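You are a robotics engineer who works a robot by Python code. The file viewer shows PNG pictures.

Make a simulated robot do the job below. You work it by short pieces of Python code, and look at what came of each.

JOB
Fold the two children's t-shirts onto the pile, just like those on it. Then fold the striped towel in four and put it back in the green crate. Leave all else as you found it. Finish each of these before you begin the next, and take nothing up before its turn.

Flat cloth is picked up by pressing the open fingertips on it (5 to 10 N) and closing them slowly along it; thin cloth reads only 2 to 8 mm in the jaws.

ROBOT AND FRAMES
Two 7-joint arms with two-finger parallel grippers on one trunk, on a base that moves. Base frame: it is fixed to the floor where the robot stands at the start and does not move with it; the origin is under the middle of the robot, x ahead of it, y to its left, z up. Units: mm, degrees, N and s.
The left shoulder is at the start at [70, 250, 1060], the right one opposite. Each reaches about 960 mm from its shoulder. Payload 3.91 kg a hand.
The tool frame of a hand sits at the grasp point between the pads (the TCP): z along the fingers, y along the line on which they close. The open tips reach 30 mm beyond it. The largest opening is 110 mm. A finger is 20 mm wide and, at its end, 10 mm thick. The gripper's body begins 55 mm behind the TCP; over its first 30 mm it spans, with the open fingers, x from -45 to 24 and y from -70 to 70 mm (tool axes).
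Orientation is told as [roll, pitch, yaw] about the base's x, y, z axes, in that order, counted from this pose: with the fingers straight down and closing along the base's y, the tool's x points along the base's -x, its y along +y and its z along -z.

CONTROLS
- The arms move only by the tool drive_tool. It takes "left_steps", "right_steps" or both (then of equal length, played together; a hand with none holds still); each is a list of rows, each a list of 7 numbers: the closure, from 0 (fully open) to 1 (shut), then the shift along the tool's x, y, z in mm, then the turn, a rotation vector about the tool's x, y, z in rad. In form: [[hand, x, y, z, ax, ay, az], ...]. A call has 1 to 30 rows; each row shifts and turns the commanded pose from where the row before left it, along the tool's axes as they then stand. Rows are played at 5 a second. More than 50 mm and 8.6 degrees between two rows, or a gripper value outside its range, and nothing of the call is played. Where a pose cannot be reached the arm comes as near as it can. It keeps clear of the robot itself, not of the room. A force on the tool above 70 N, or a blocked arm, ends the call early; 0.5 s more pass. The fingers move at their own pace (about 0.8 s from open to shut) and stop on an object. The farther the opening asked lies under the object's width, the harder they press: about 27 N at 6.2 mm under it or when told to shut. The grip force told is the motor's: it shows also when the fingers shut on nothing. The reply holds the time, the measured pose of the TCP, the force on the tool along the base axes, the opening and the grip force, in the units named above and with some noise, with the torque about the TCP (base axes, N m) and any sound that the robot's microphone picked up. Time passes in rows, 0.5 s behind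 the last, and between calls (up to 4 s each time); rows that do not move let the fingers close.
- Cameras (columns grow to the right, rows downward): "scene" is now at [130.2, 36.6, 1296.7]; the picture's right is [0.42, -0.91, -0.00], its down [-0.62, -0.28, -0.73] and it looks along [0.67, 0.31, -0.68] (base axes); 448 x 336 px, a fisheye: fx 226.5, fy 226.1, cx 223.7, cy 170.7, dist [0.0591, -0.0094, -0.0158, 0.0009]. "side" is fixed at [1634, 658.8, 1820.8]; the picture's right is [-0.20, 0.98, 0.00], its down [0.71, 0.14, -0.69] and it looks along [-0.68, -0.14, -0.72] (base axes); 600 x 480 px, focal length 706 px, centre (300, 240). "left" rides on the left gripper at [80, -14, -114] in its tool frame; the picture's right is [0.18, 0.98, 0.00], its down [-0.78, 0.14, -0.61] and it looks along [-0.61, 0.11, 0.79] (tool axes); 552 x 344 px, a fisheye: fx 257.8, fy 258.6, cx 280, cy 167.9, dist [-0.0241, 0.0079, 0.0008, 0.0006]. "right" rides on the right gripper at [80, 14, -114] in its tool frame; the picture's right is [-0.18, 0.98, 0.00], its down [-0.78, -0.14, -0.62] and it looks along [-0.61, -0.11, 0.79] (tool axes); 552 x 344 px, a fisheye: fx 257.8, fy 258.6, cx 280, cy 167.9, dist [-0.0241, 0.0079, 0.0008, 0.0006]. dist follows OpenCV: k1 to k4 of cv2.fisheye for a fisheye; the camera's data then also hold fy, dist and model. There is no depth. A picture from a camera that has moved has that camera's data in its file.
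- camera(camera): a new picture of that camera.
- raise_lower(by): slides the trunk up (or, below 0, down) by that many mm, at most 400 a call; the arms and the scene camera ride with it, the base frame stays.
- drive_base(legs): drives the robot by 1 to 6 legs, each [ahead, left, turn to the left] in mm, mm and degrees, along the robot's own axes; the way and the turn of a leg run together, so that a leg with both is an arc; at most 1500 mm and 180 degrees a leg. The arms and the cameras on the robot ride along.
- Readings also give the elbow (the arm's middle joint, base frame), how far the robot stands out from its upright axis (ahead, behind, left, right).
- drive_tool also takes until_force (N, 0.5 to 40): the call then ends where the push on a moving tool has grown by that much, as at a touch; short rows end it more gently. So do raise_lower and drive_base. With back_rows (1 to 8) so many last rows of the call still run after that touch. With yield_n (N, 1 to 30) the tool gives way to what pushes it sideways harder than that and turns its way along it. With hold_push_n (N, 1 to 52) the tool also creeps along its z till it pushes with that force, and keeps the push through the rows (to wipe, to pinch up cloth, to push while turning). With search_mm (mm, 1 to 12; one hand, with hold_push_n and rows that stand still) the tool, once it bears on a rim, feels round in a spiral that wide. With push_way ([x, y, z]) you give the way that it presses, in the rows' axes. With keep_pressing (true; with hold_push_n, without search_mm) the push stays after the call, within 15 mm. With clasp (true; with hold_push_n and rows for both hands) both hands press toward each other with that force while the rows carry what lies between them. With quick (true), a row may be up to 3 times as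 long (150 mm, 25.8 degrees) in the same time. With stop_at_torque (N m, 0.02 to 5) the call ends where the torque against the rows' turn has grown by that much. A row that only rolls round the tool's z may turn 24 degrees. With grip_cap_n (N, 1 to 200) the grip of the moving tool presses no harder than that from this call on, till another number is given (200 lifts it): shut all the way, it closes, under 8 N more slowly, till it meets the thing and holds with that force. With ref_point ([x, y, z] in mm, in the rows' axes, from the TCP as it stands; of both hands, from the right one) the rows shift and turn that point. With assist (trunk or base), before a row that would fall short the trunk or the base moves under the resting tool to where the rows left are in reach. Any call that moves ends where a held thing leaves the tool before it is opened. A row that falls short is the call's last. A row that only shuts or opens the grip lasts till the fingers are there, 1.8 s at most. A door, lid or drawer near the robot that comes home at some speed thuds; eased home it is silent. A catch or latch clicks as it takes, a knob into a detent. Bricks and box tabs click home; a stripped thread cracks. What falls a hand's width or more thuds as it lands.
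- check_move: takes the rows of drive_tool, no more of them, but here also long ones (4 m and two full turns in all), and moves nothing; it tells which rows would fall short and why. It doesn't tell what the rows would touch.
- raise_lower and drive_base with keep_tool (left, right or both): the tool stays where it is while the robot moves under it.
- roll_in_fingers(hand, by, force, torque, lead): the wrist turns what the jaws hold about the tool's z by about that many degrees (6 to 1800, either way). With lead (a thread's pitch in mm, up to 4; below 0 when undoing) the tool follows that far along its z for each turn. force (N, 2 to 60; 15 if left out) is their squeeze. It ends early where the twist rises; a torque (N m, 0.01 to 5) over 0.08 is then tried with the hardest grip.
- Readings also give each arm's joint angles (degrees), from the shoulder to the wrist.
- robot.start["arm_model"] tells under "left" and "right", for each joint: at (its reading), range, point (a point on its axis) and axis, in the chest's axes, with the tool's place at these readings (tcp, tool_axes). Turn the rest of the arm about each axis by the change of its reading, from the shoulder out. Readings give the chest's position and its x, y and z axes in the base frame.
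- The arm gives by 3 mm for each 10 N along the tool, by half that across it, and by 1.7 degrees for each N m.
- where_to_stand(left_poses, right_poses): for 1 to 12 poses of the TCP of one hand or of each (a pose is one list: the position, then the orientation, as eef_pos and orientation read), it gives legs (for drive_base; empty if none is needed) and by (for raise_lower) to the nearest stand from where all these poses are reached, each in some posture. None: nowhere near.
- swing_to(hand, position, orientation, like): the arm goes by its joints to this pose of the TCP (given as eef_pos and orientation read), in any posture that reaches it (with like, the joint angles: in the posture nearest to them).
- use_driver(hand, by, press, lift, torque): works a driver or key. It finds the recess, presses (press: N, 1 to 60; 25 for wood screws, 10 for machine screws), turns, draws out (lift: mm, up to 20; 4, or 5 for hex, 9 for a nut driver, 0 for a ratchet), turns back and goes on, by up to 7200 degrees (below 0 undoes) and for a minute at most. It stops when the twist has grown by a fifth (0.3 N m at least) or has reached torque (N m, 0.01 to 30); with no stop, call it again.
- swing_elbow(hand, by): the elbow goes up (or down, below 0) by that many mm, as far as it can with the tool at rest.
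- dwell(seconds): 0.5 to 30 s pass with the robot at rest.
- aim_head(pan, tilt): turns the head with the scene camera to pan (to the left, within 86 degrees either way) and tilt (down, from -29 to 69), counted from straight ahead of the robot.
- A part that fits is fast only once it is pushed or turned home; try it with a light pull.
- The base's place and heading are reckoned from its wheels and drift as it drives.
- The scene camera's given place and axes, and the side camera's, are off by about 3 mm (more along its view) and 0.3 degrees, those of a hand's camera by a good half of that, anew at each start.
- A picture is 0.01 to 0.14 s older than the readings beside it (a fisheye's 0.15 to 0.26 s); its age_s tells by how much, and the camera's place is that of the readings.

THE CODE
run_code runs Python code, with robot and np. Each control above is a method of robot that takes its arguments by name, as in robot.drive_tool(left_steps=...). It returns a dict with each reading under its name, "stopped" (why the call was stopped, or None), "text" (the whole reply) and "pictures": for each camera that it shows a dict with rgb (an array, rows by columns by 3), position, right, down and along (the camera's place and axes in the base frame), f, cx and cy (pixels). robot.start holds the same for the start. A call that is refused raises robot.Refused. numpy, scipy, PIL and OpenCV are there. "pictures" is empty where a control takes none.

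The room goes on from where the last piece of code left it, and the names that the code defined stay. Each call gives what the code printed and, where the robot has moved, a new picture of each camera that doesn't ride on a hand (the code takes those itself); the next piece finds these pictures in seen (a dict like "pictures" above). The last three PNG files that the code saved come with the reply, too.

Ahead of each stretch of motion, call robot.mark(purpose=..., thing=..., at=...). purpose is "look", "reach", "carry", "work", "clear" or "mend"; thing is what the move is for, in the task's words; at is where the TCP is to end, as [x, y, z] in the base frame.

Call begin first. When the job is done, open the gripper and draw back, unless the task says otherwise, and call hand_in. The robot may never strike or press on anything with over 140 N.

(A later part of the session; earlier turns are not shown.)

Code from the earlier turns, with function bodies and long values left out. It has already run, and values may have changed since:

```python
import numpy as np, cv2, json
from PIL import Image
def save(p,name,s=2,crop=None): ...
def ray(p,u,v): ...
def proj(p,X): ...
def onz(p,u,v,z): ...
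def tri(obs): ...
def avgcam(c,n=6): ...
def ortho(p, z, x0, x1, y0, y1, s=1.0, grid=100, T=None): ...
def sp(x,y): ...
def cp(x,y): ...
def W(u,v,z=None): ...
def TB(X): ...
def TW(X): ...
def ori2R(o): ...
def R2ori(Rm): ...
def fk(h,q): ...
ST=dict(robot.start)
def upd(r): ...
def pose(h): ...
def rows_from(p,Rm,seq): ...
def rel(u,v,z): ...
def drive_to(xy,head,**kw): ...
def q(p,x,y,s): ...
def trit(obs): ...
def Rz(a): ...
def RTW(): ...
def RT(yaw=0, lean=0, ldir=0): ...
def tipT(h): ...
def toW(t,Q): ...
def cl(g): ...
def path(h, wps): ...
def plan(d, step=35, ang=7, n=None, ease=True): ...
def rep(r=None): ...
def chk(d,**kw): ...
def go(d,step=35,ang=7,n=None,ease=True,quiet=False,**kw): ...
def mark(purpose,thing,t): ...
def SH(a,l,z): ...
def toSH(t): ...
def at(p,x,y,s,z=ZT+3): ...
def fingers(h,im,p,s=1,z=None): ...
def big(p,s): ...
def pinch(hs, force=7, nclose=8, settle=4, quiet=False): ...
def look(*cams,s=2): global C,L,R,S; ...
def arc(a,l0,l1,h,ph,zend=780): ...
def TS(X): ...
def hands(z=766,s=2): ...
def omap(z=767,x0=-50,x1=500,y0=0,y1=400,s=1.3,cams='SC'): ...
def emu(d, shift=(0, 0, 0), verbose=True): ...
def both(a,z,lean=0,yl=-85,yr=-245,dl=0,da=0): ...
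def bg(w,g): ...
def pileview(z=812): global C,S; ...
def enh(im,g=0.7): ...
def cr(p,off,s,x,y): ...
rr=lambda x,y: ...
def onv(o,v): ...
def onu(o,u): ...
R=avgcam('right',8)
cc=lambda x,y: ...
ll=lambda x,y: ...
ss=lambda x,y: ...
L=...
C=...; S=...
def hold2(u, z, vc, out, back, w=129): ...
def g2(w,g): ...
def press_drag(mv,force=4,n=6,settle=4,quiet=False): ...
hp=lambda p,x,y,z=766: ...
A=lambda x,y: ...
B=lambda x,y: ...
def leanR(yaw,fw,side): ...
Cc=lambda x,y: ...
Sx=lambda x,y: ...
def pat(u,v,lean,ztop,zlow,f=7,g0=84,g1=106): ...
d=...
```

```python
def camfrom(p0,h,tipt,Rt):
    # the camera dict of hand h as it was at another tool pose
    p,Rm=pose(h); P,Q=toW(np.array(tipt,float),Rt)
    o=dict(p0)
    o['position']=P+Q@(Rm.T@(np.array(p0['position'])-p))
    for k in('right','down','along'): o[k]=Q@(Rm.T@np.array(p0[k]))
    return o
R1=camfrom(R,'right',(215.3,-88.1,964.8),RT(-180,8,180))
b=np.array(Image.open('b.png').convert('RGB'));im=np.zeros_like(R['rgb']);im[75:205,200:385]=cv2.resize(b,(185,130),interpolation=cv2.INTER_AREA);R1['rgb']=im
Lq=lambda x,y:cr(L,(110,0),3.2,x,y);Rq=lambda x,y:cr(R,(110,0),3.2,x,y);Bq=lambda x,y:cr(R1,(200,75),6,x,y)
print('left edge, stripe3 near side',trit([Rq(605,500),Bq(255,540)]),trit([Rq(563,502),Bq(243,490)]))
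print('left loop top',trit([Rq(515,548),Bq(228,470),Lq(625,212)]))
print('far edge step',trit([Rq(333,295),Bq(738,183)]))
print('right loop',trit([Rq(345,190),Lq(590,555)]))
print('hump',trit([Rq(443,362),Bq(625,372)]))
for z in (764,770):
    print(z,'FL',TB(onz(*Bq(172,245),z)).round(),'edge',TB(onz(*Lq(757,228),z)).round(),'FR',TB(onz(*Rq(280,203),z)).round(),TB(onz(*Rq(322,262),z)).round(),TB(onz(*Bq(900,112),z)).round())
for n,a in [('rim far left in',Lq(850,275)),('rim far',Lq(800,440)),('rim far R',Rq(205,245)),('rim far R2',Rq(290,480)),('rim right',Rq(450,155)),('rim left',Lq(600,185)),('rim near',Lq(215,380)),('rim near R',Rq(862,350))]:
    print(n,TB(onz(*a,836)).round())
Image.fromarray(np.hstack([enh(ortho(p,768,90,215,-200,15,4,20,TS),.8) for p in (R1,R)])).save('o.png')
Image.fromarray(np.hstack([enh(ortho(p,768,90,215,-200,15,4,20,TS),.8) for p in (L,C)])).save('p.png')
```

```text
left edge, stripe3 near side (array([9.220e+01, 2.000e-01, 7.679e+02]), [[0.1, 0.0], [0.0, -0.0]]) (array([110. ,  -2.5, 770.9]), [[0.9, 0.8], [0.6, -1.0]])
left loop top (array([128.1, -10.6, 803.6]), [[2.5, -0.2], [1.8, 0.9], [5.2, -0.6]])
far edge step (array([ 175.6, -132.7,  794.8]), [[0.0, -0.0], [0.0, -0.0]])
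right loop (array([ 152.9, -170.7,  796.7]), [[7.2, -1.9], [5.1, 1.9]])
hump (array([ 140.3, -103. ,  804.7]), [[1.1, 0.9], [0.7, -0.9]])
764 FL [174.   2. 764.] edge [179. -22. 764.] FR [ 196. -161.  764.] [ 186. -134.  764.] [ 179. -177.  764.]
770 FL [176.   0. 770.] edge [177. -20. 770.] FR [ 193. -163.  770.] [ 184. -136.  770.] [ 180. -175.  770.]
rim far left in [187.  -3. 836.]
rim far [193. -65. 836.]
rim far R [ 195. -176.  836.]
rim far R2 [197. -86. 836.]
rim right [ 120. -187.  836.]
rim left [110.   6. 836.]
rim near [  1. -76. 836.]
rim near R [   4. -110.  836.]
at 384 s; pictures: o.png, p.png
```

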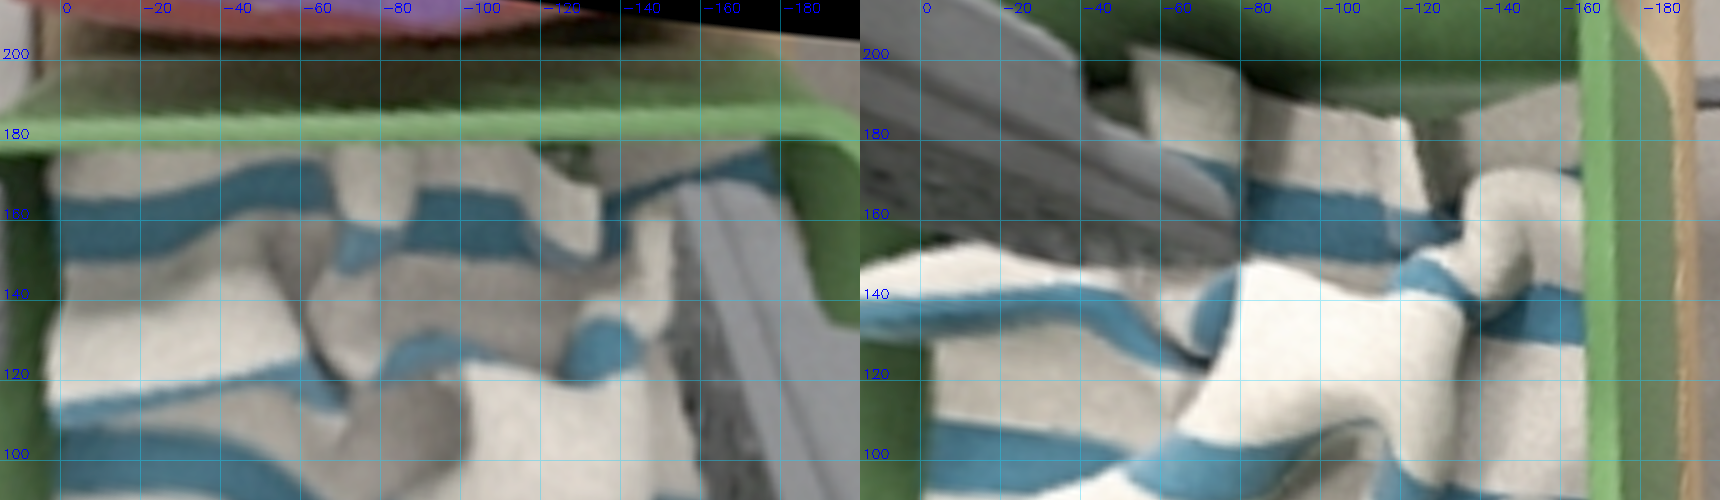

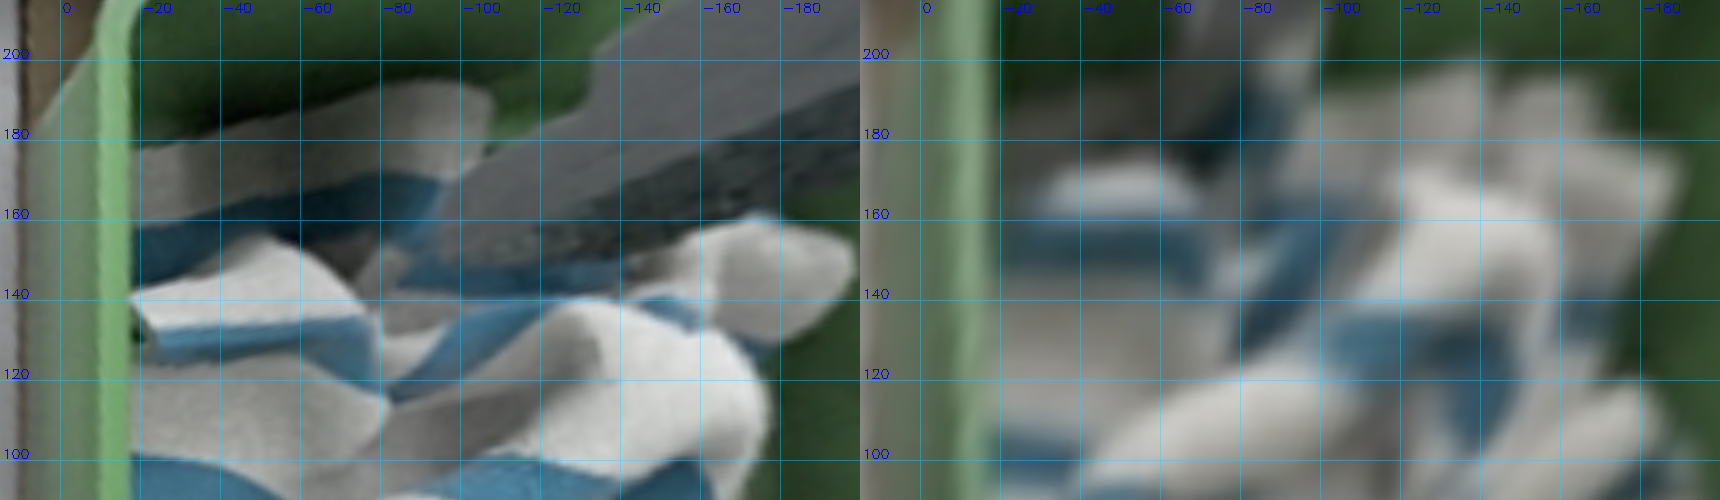

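```python
d=dict(left=[((143,-18,850),RT(-90,10,180),16)],right=[((152,-160,852),RT(-270,10,180),6)])
if chk(d): go(d)
look('c','s','l','r');hands(768)
Image.fromarray(np.hstack([enh(ortho(p,768,90,215,-200,15,4,20,TS),.8) for p in (L,R)])).save('o.png')
Image.fromarray(enh(np.array(Image.open('h.png')),.75)).resize((1800,675),Image.BICUBIC).save('h.png')
```

```text
3 rows: every row is in reach
["left joints allow a turn about the tool's z of: [160.0, -190.0]", "right joints allow a turn about the tool's z of: [30.0, -310.0]"]
left tip [143.6 -18.  849.3] ori [ 10.   0. -90.] gap 16.0 grip 0.1 F [-0.3, -0.2, 0.4] q [84, -10, -90, 72, 73, -88, -7] elb [  31.  348. 1076.]
right tip [ 152.1 -159.7  852. ] ori [-10.  -0.  90.] gap 6.1 grip 0.1 F [-0.2, -0.5, 0.9] q [104, 62, -115, 110, -96, 69, 139] elb [-151. -406. 1162.]
at 385 s; pictures: scene, side, r.png, o.png, h.png
```

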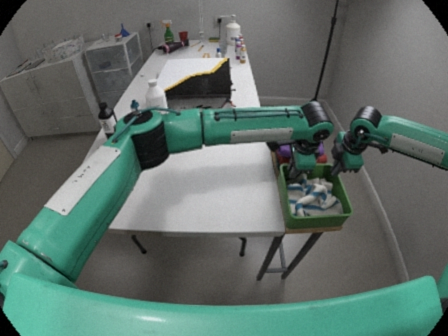

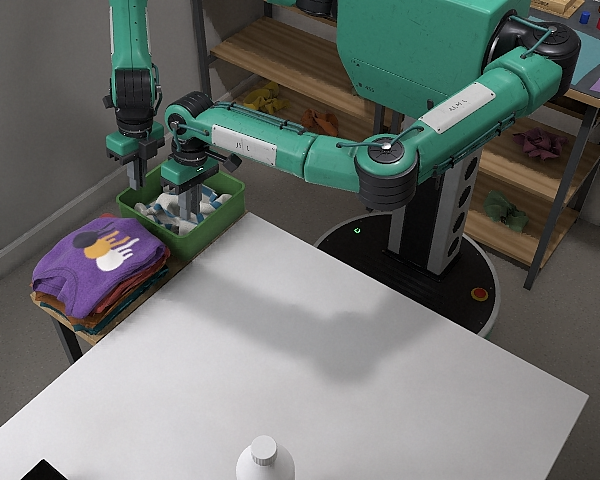

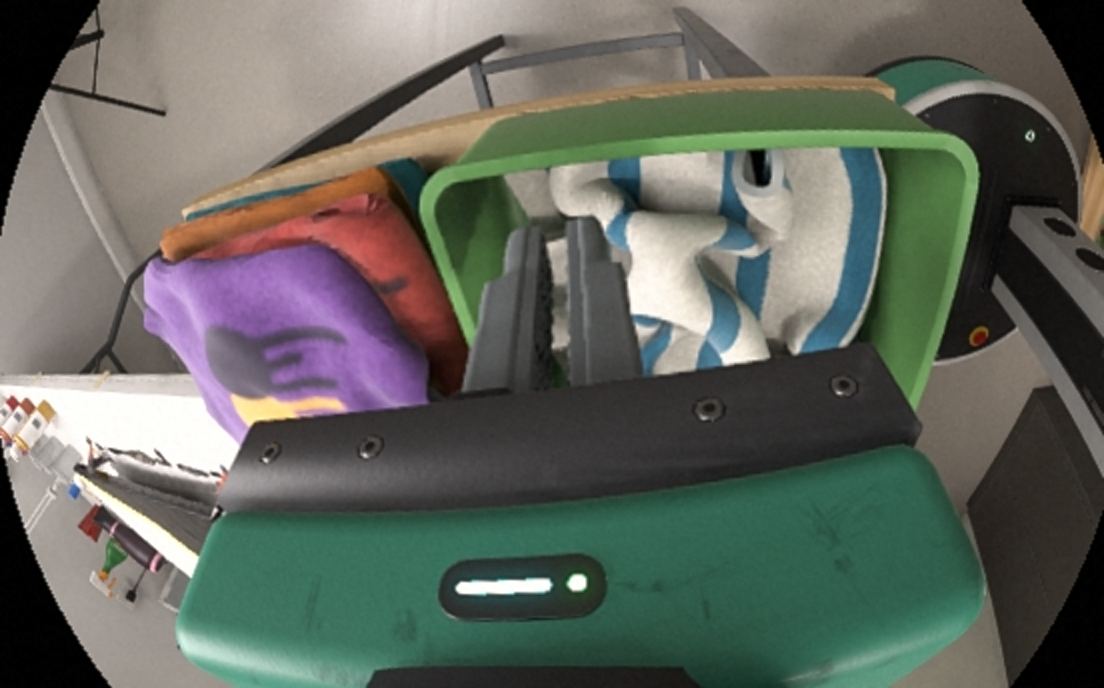

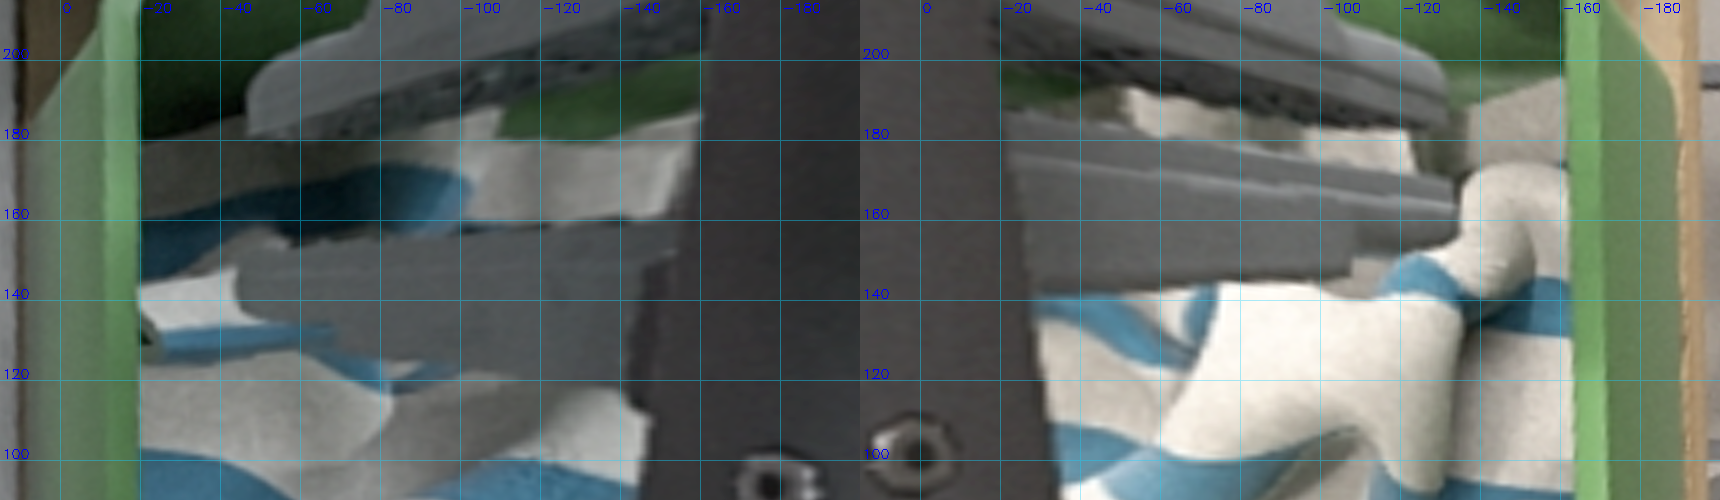

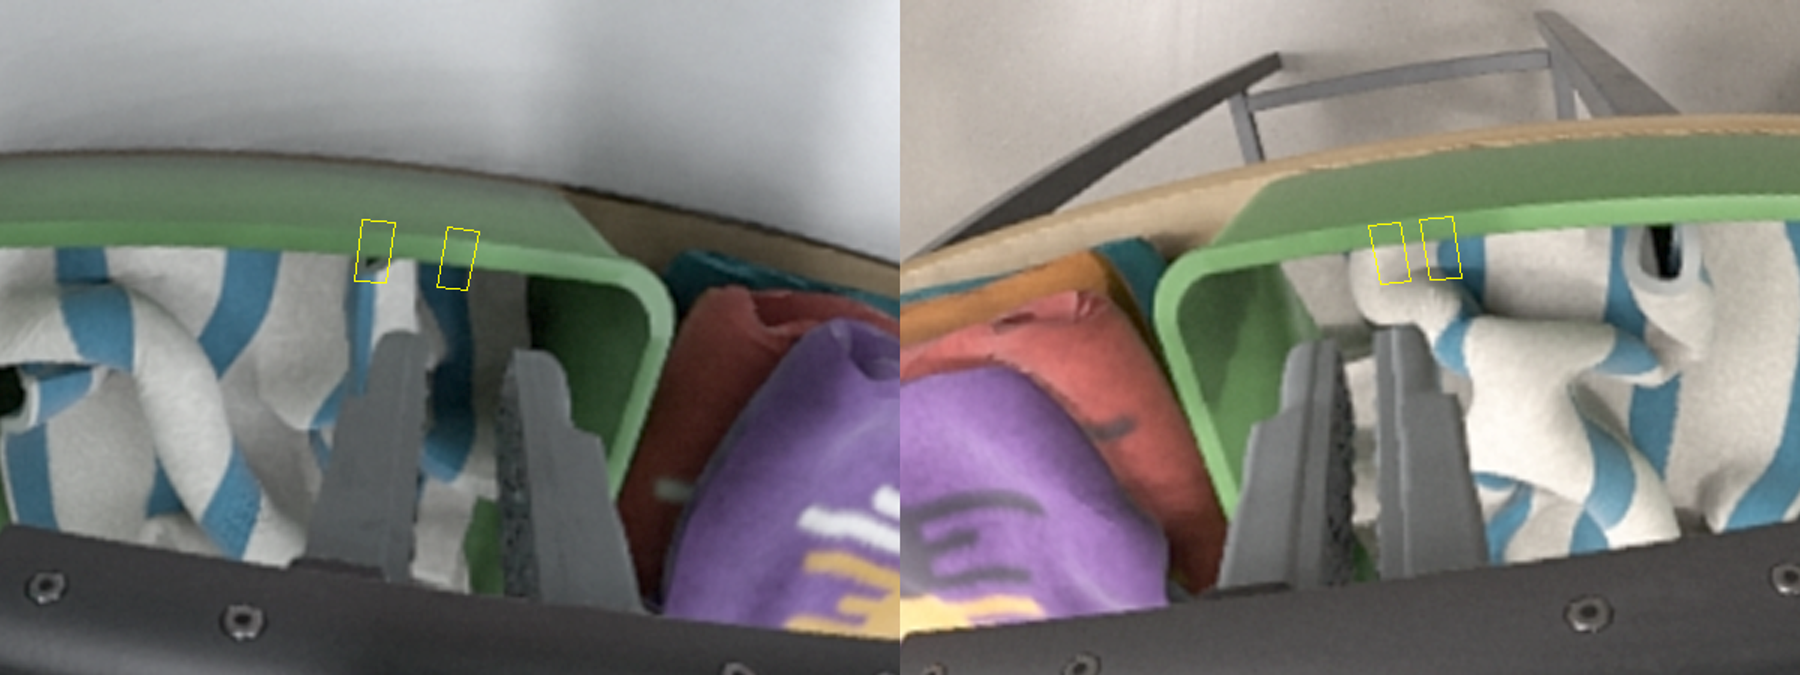

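```python
Rl=RT(-90,10,180);Rr=RT(-270,10,180)
d=dict(left=[((158,-20,818),Rl,8),((165,-20,782),Rl,8)],right=[((172,-158,820),Rr,3),((177,-158,790),Rr,3)])
r=go(d,step=12,until_force=4)
if not r['stopped']:
    d=dict(left=[((161,-20,777),Rl,16),((157,-20,774),Rl,25)],right=[((166,-158,782),Rr,8),((161,-159,777),Rr,25)])
    r=go(d,step=8,until_force=4)
look('c','s','l','r');hands(768)
Image.fromarray(enh(np.array(Image.open('h.png')),.75)).resize((1800,675),Image.BICUBIC).save('h.png')
save(enh(S['rgb'],.8),'a.png',7,crop=(110,140,255,270))
save(enh(C['rgb'],.8),'c.png',11,crop=(272,155,362,235))
```

```text
["left joints allow a turn about the tool's z of: [160.0, -200.0]", "right joints allow a turn about the tool's z of: [30.0, -310.0]"]
left tip [164.2 -20.3 782.5] ori [ 10.  -0. -90.] gap 7.6 grip 0.1 F [-0.3, 0.2, 0.4] q [79, -12, -93, 65, 70, -82, -11] elb [  23.  337. 1042.]
right tip [ 176.8 -157.2  790.3] ori [-10.  -0.  90.] gap 3.4 grip 0.0 F [-0.4, -0.5, 0.5] q [98, 57, -117, 103, -99, 62, 139] elb [-122. -389. 1143.]
STOPPED stopped in row 3 (right hand): the force on the tool changed by as much as was asked; the commanded pose now lies on the row's line, as far along as the tool got
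["left joints allow a turn about the tool's z of: [160.0, -200.0]", "right joints allow a turn about the tool's z of: [30.0, -310.0]", "stopped in row 3 (right hand): the force on the tool changed by as much as was asked; the commanded pose now lies on the row's line, as far along as the tool got"]
left tip [158.6 -20.1 775.1] ori [ 10.   0. -90.] gap 24.3 grip 0.0 F [0.0, 0.0, 0.3] q [78, -12, -94, 66, 70, -82, -11] elb [  22.  338. 1038.]
right tip [ 164.3 -158.9  780.7] ori [-10.   0.  90.] gap 24.3 grip 0.1 F [0.4, -1.1, 2.0] q [97, 58, -118, 105, -100, 62, 140] elb [-128. -393. 1139.]
at 390 s; pictures: scene, side, h.png, a.png, c.png
```

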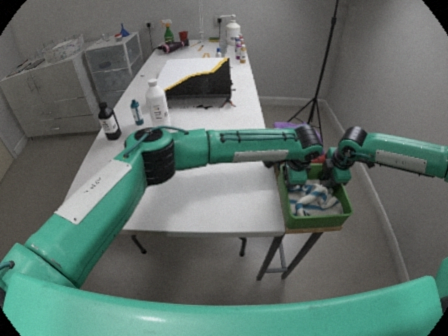

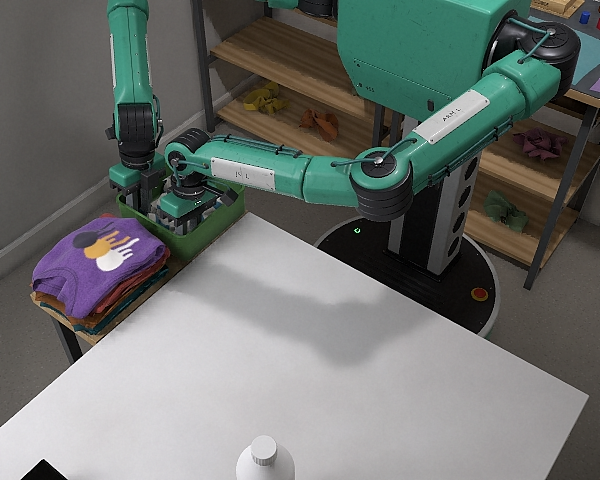

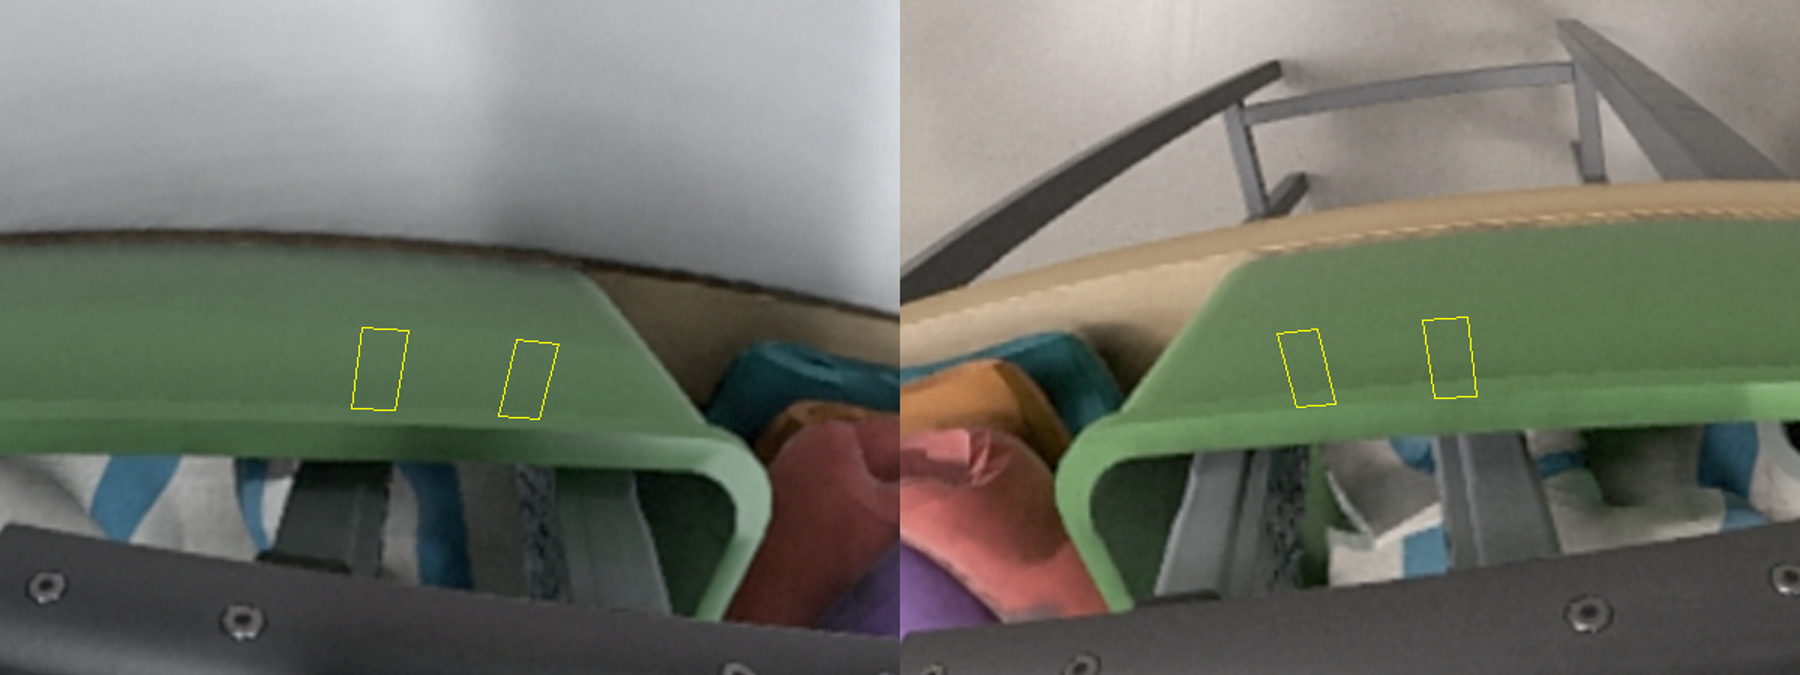

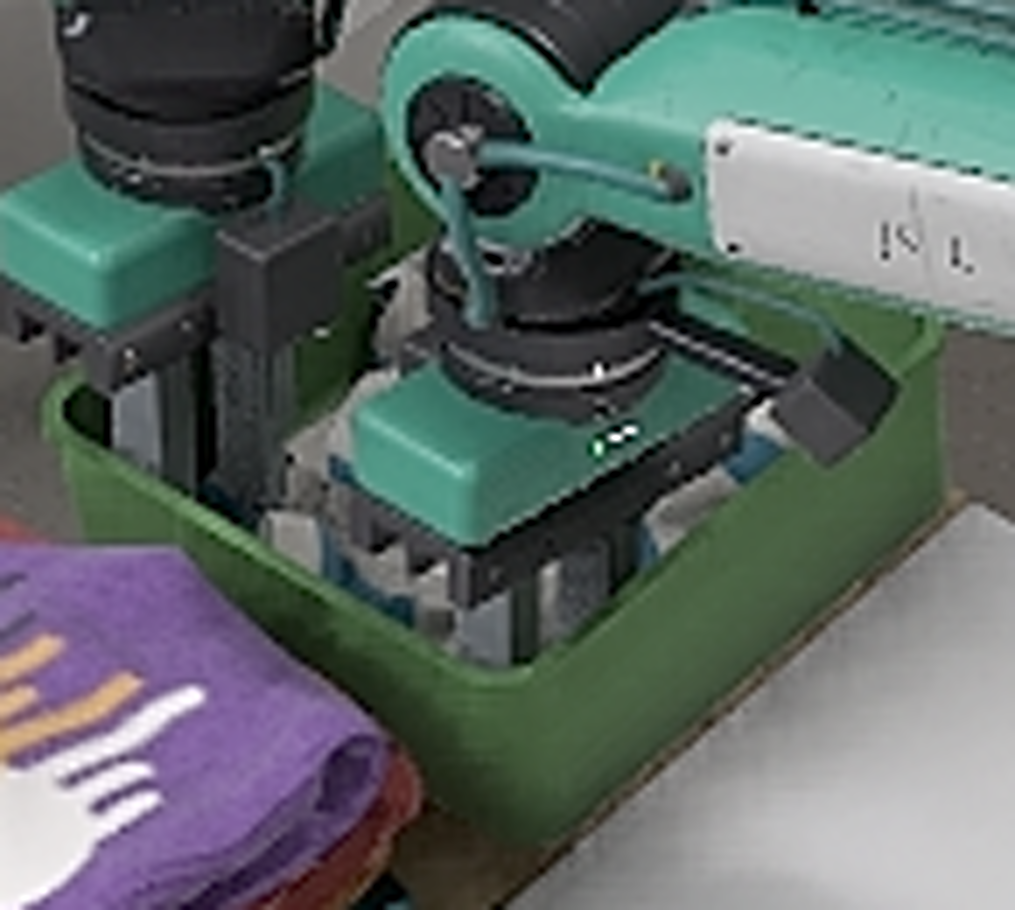

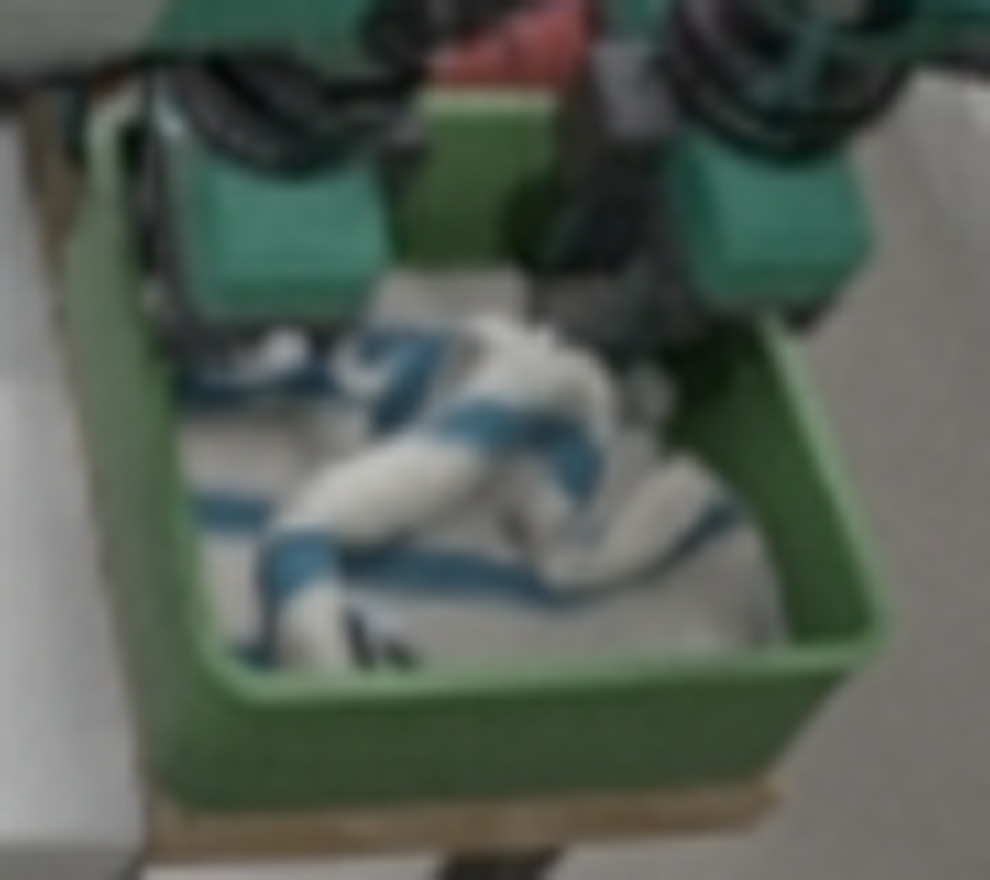

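```python
Rl=RT(-90,4,180);Rr=RT(-270,4,180)
r=go(dict(left=[((157,-20,772),Rl,25)],right=[((161,-159,780),Rr,25)]),step=8,ang=4,until_force=5,quiet=True)
print(r['stopped'])
pinch(dict(left=1,right=-1),force=7,settle=5)
tl=tipT('left')[0];tr=tipT('right')[0]
mark('carry','striped towel: lift it out of the crate',(140,-90,865))
if min(ST['left_finger_gap'],ST['right_finger_gap'])>0.9:
    go(dict(left=[((tl[0]-6,tl[1],tl[2]+25),Rl,0),((140,-18,862),Rl,0)],right=[((tr[0]-8,tr[1],tr[2]+25),Rr,0),((144,-162,865),Rr,0)]),step=18)
look('c','s','l','r')
Image.fromarray(np.hstack([enh(big(L,2)[:450,250:850],.8),enh(big(R,2)[:450,250:850],.8)])).resize((1800,675),Image.BICUBIC).save('h.png')
save(enh(S['rgb'],.8),'a.png',6,crop=(90,110,255,270))
save(enh(C['rgb'],.8),'c.png',9,crop=(262,135,372,235))
```

```text
None
["left joints allow a turn about the tool's z of: [150.0, -200.0]", "right joints allow a turn about the tool's z of: [30.0, -300.0]"]
left tip [164.4 -20.7 768.5] ori [  3.   0. -90.] gap 0.0 grip 8.6 F [-4.8, 2.4, 6.4] q [76, -14, -91, 58, 74, -84, -18] elb [  17.  325. 1029.]
right tip [ 169.2 -159.   771.5] ori [-4.  0. 90.] gap 0.0 grip 17.6 F [-4.0, 0.1, 5.9] q [96, 55, -117, 99, -94, 65, 135] elb [-108. -379. 1134.]
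at 394 s; pictures: scene, side, h.png, a.png, c.png
```

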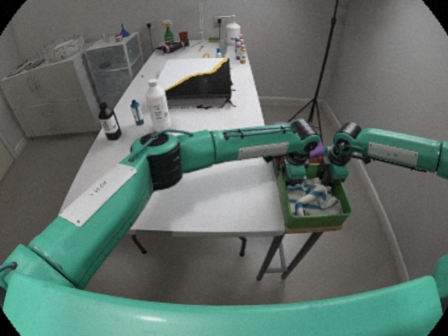

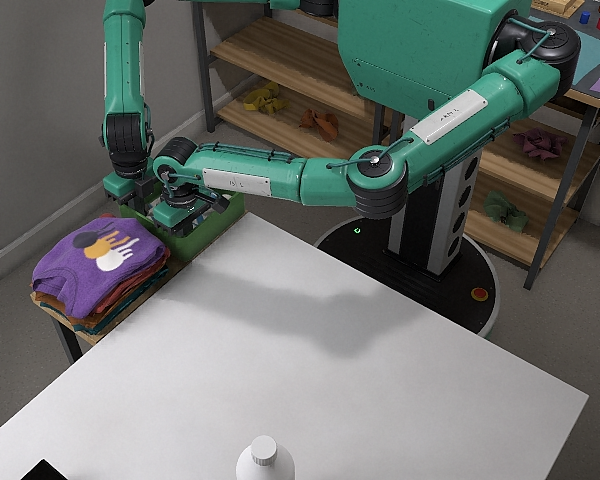

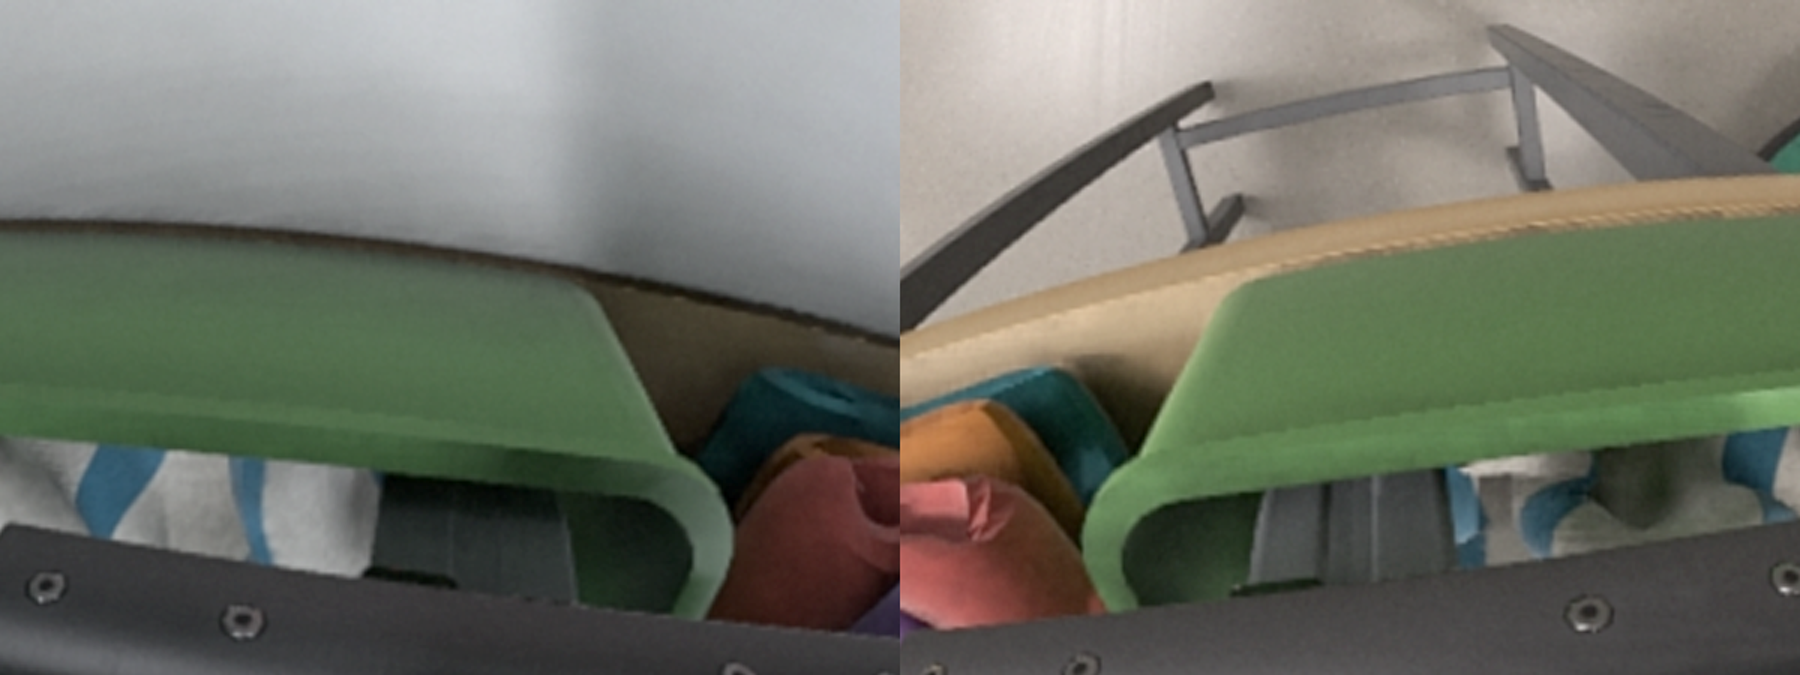

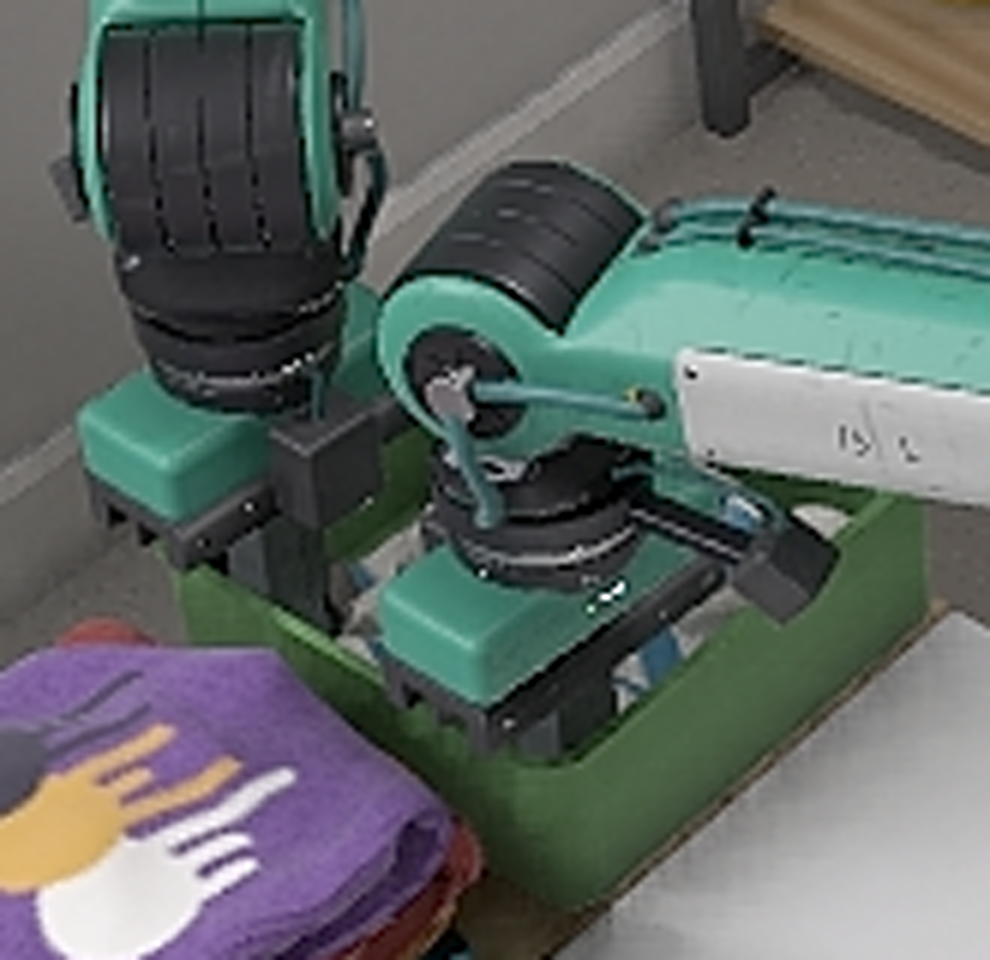

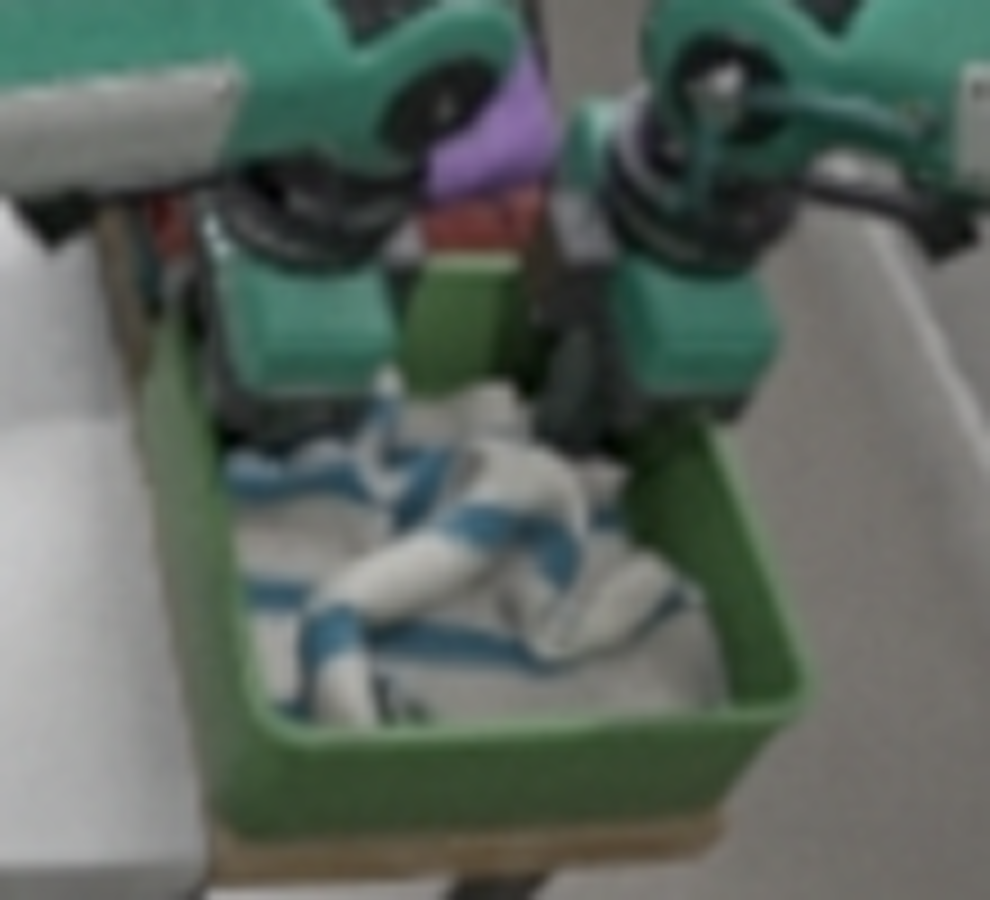

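```python
go(dict(left=[((tl[0]-5,tl[1],tl[2]+25),Rl,0),((148,-20,845),Rl,0)],right=[((tr[0]-6,tr[1],tr[2]+25),Rr,0),((152,-159,848),Rr,0)]),step=18)
look('c','s','l','r')
Image.fromarray(np.hstack([enh(big(L,2)[:450,250:850],.8),enh(big(R,2)[:450,250:850],.8)])).resize((1800,675),Image.BICUBIC).save('h.png')
save(enh(S['rgb'],.8),'a.png',6,crop=(90,110,255,270))
save(enh(C['rgb'],.8),'c.png',9,crop=(262,135,372,235))
```

```text
["left joints allow a turn about the tool's z of: [160.0, -190.0]", "right joints allow a turn about the tool's z of: [30.0, -300.0]"]
left tip [150.4 -19.7 842. ] ori [  4.   0. -90.] gap 0.0 grip 8.2 F [-0.2, 0.2, 0.0] q [81, -12, -87, 66, 76, -90, -13] elb [  27.  338. 1063.]
right tip [ 153.2 -159.1  845. ] ori [-4.  0. 90.] gap 0.0 grip 16.7 F [-0.3, -0.4, 0.5] q [102, 59, -113, 106, -91, 73, 136] elb [-135. -396. 1158.]
at 396 s; pictures: scene, side, h.png, a.png, c.png
```

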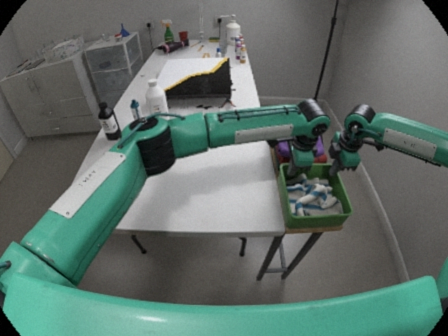

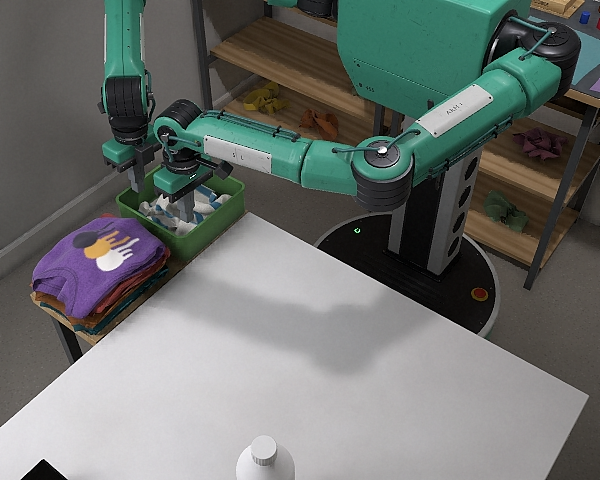

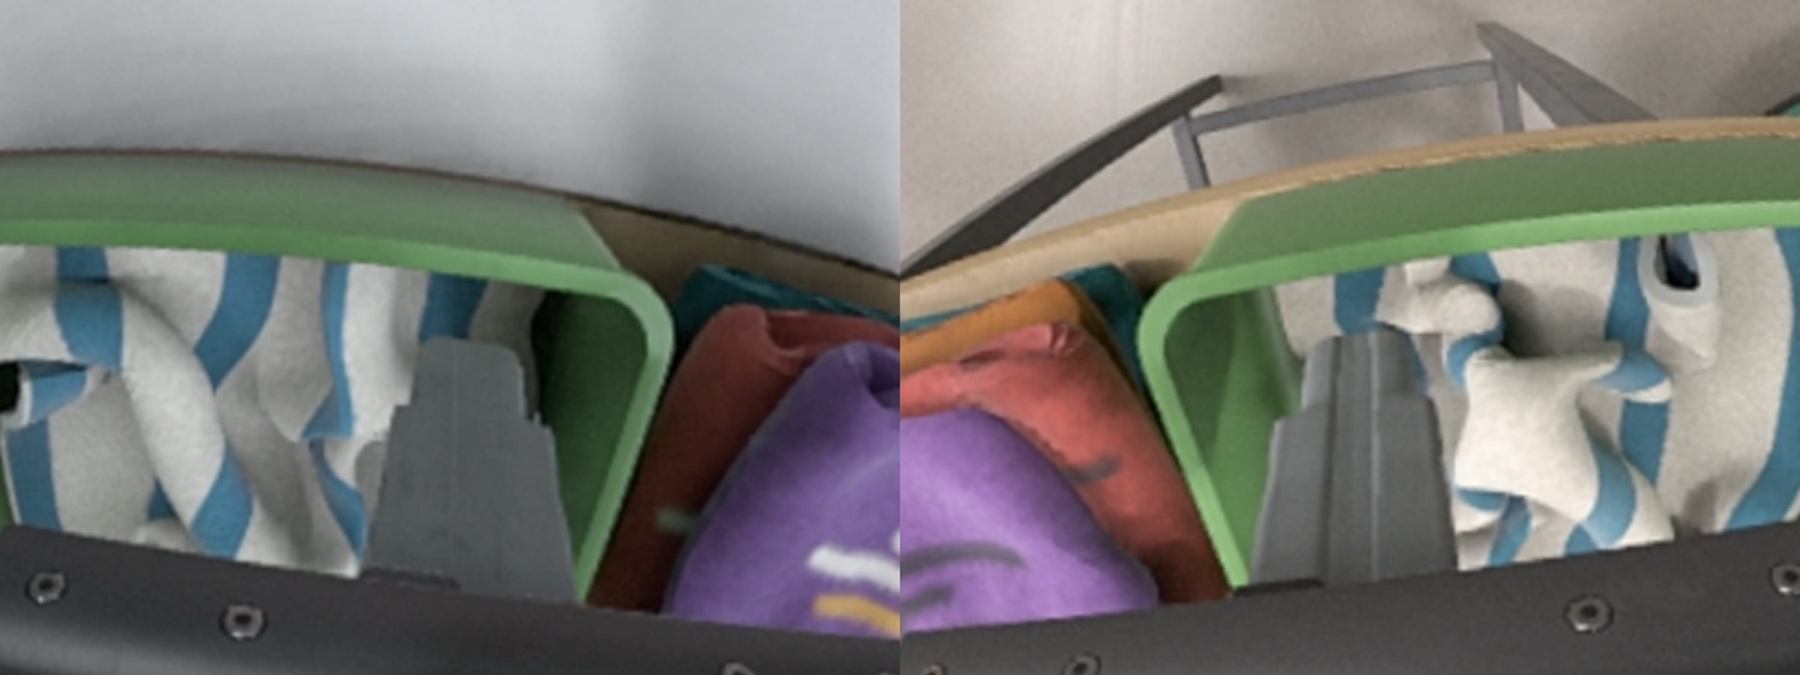

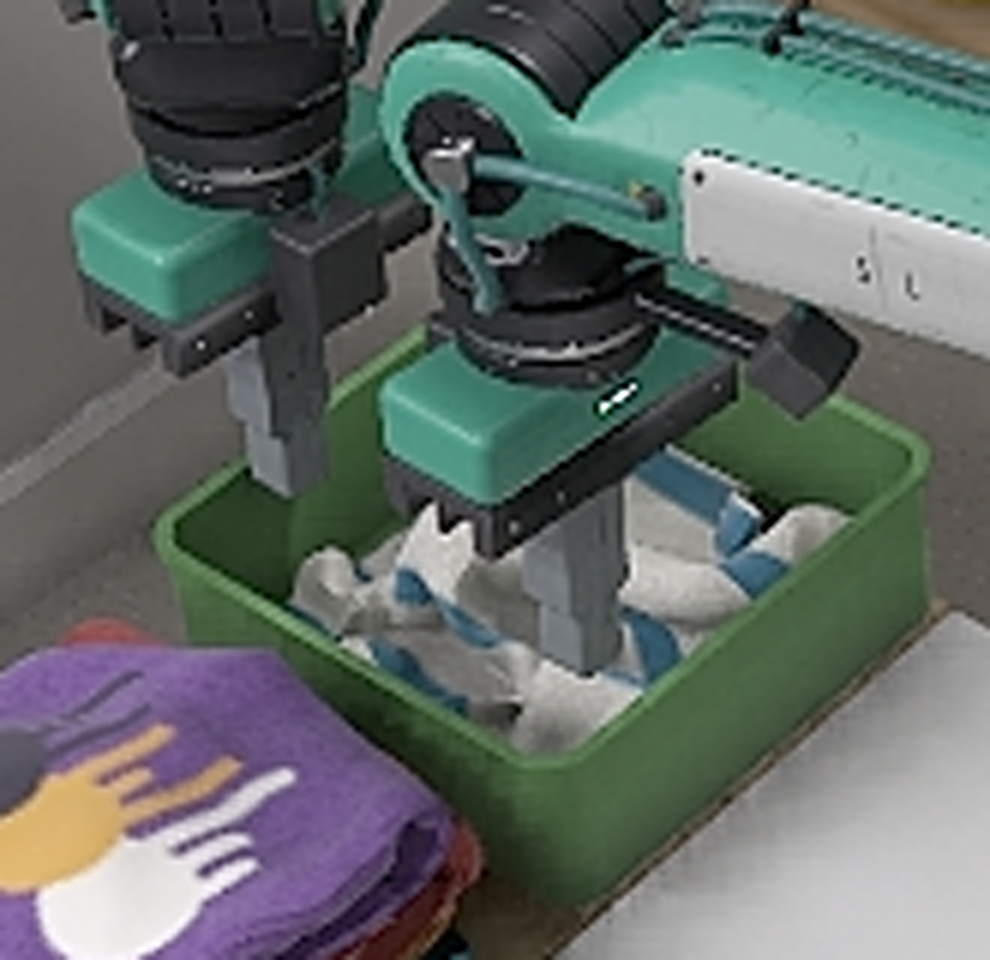

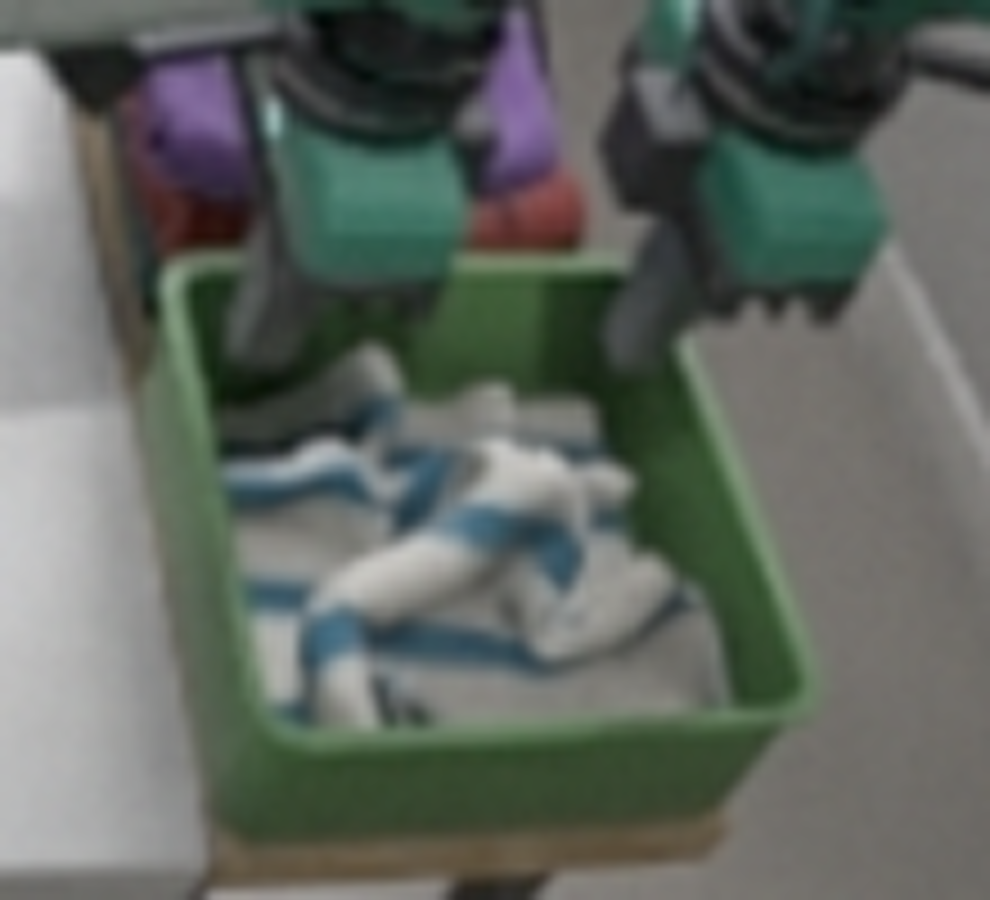

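```python
mark('mend','striped towel: far corners, wider pinch',(150,-90,772))
Rl=RT(-90,1,180);Rr=RT(-270,1,180)
d=dict(left=[((159,-20,815),RT(-90,4,180),4),((161,-20,786),RT(-90,3,180),6),((143,-20,778),Rl,44)],
       right=[((166,-159,818),RT(-270,4,180),4),((167,-159,788),RT(-270,3,180),6),((149,-159,781),Rr,44)])
r=go(d,step=12,until_force=6)
if not r['stopped']:
    pinch(dict(left=1,right=-1),force=9,settle=6,nclose=10)
look('c','s','l','r')
Image.fromarray(np.hstack([enh(big(L,2)[:450,250:850],.8),enh(big(R,2)[:450,250:850],.8)])).resize((1800,675),Image.BICUBIC).save('h.png')
save(enh(S['rgb'],.8),'a.png',6,crop=(90,110,255,270))
save(enh(C['rgb'],.8),'c.png',9,crop=(262,135,372,235))
```

```text
["left joints allow a turn about the tool's z of: [150.0, -190.0]", "right joints allow a turn about the tool's z of: [30.0, -300.0]"]
left tip [142.9 -20.  778.2] ori [  1.  -1. -90.] gap 44.1 grip 0.0 F [0.2, 0.1, 0.2] q [76, -12, -90, 63, 75, -86, -15] elb [  19.  335. 1027.]
right tip [ 150.1 -158.9  781.3] ori [-1. -0. 90.] gap 43.7 grip 0.0 F [0.9, -1.1, 1.5] q [97, 57, -116, 102, -92, 68, 135] elb [-119. -386. 1138.]
["left joints allow a turn about the tool's z of: [150.0, -200.0]", "right joints allow a turn about the tool's z of: [40.0, -300.0]"]
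left tip [158.6 -21.4 768.3] ori [  1.  -0. -90.] gap 4.9 grip 26.6 F [-6.7, 1.7, 9.4] q [75, -14, -89, 57, 75, -85, -19] elb [  15.  324. 1022.]
right tip [ 167.4 -157.   772. ] ori [-1. -0. 91.] gap 3.4 grip 27.1 F [-1.5, 4.5, 8.8] q [95, 54, -116, 97, -90, 67, 132] elb [-104. -376. 1131.]
at 404 s; pictures: scene, side, h.png, a.png, c.png
```

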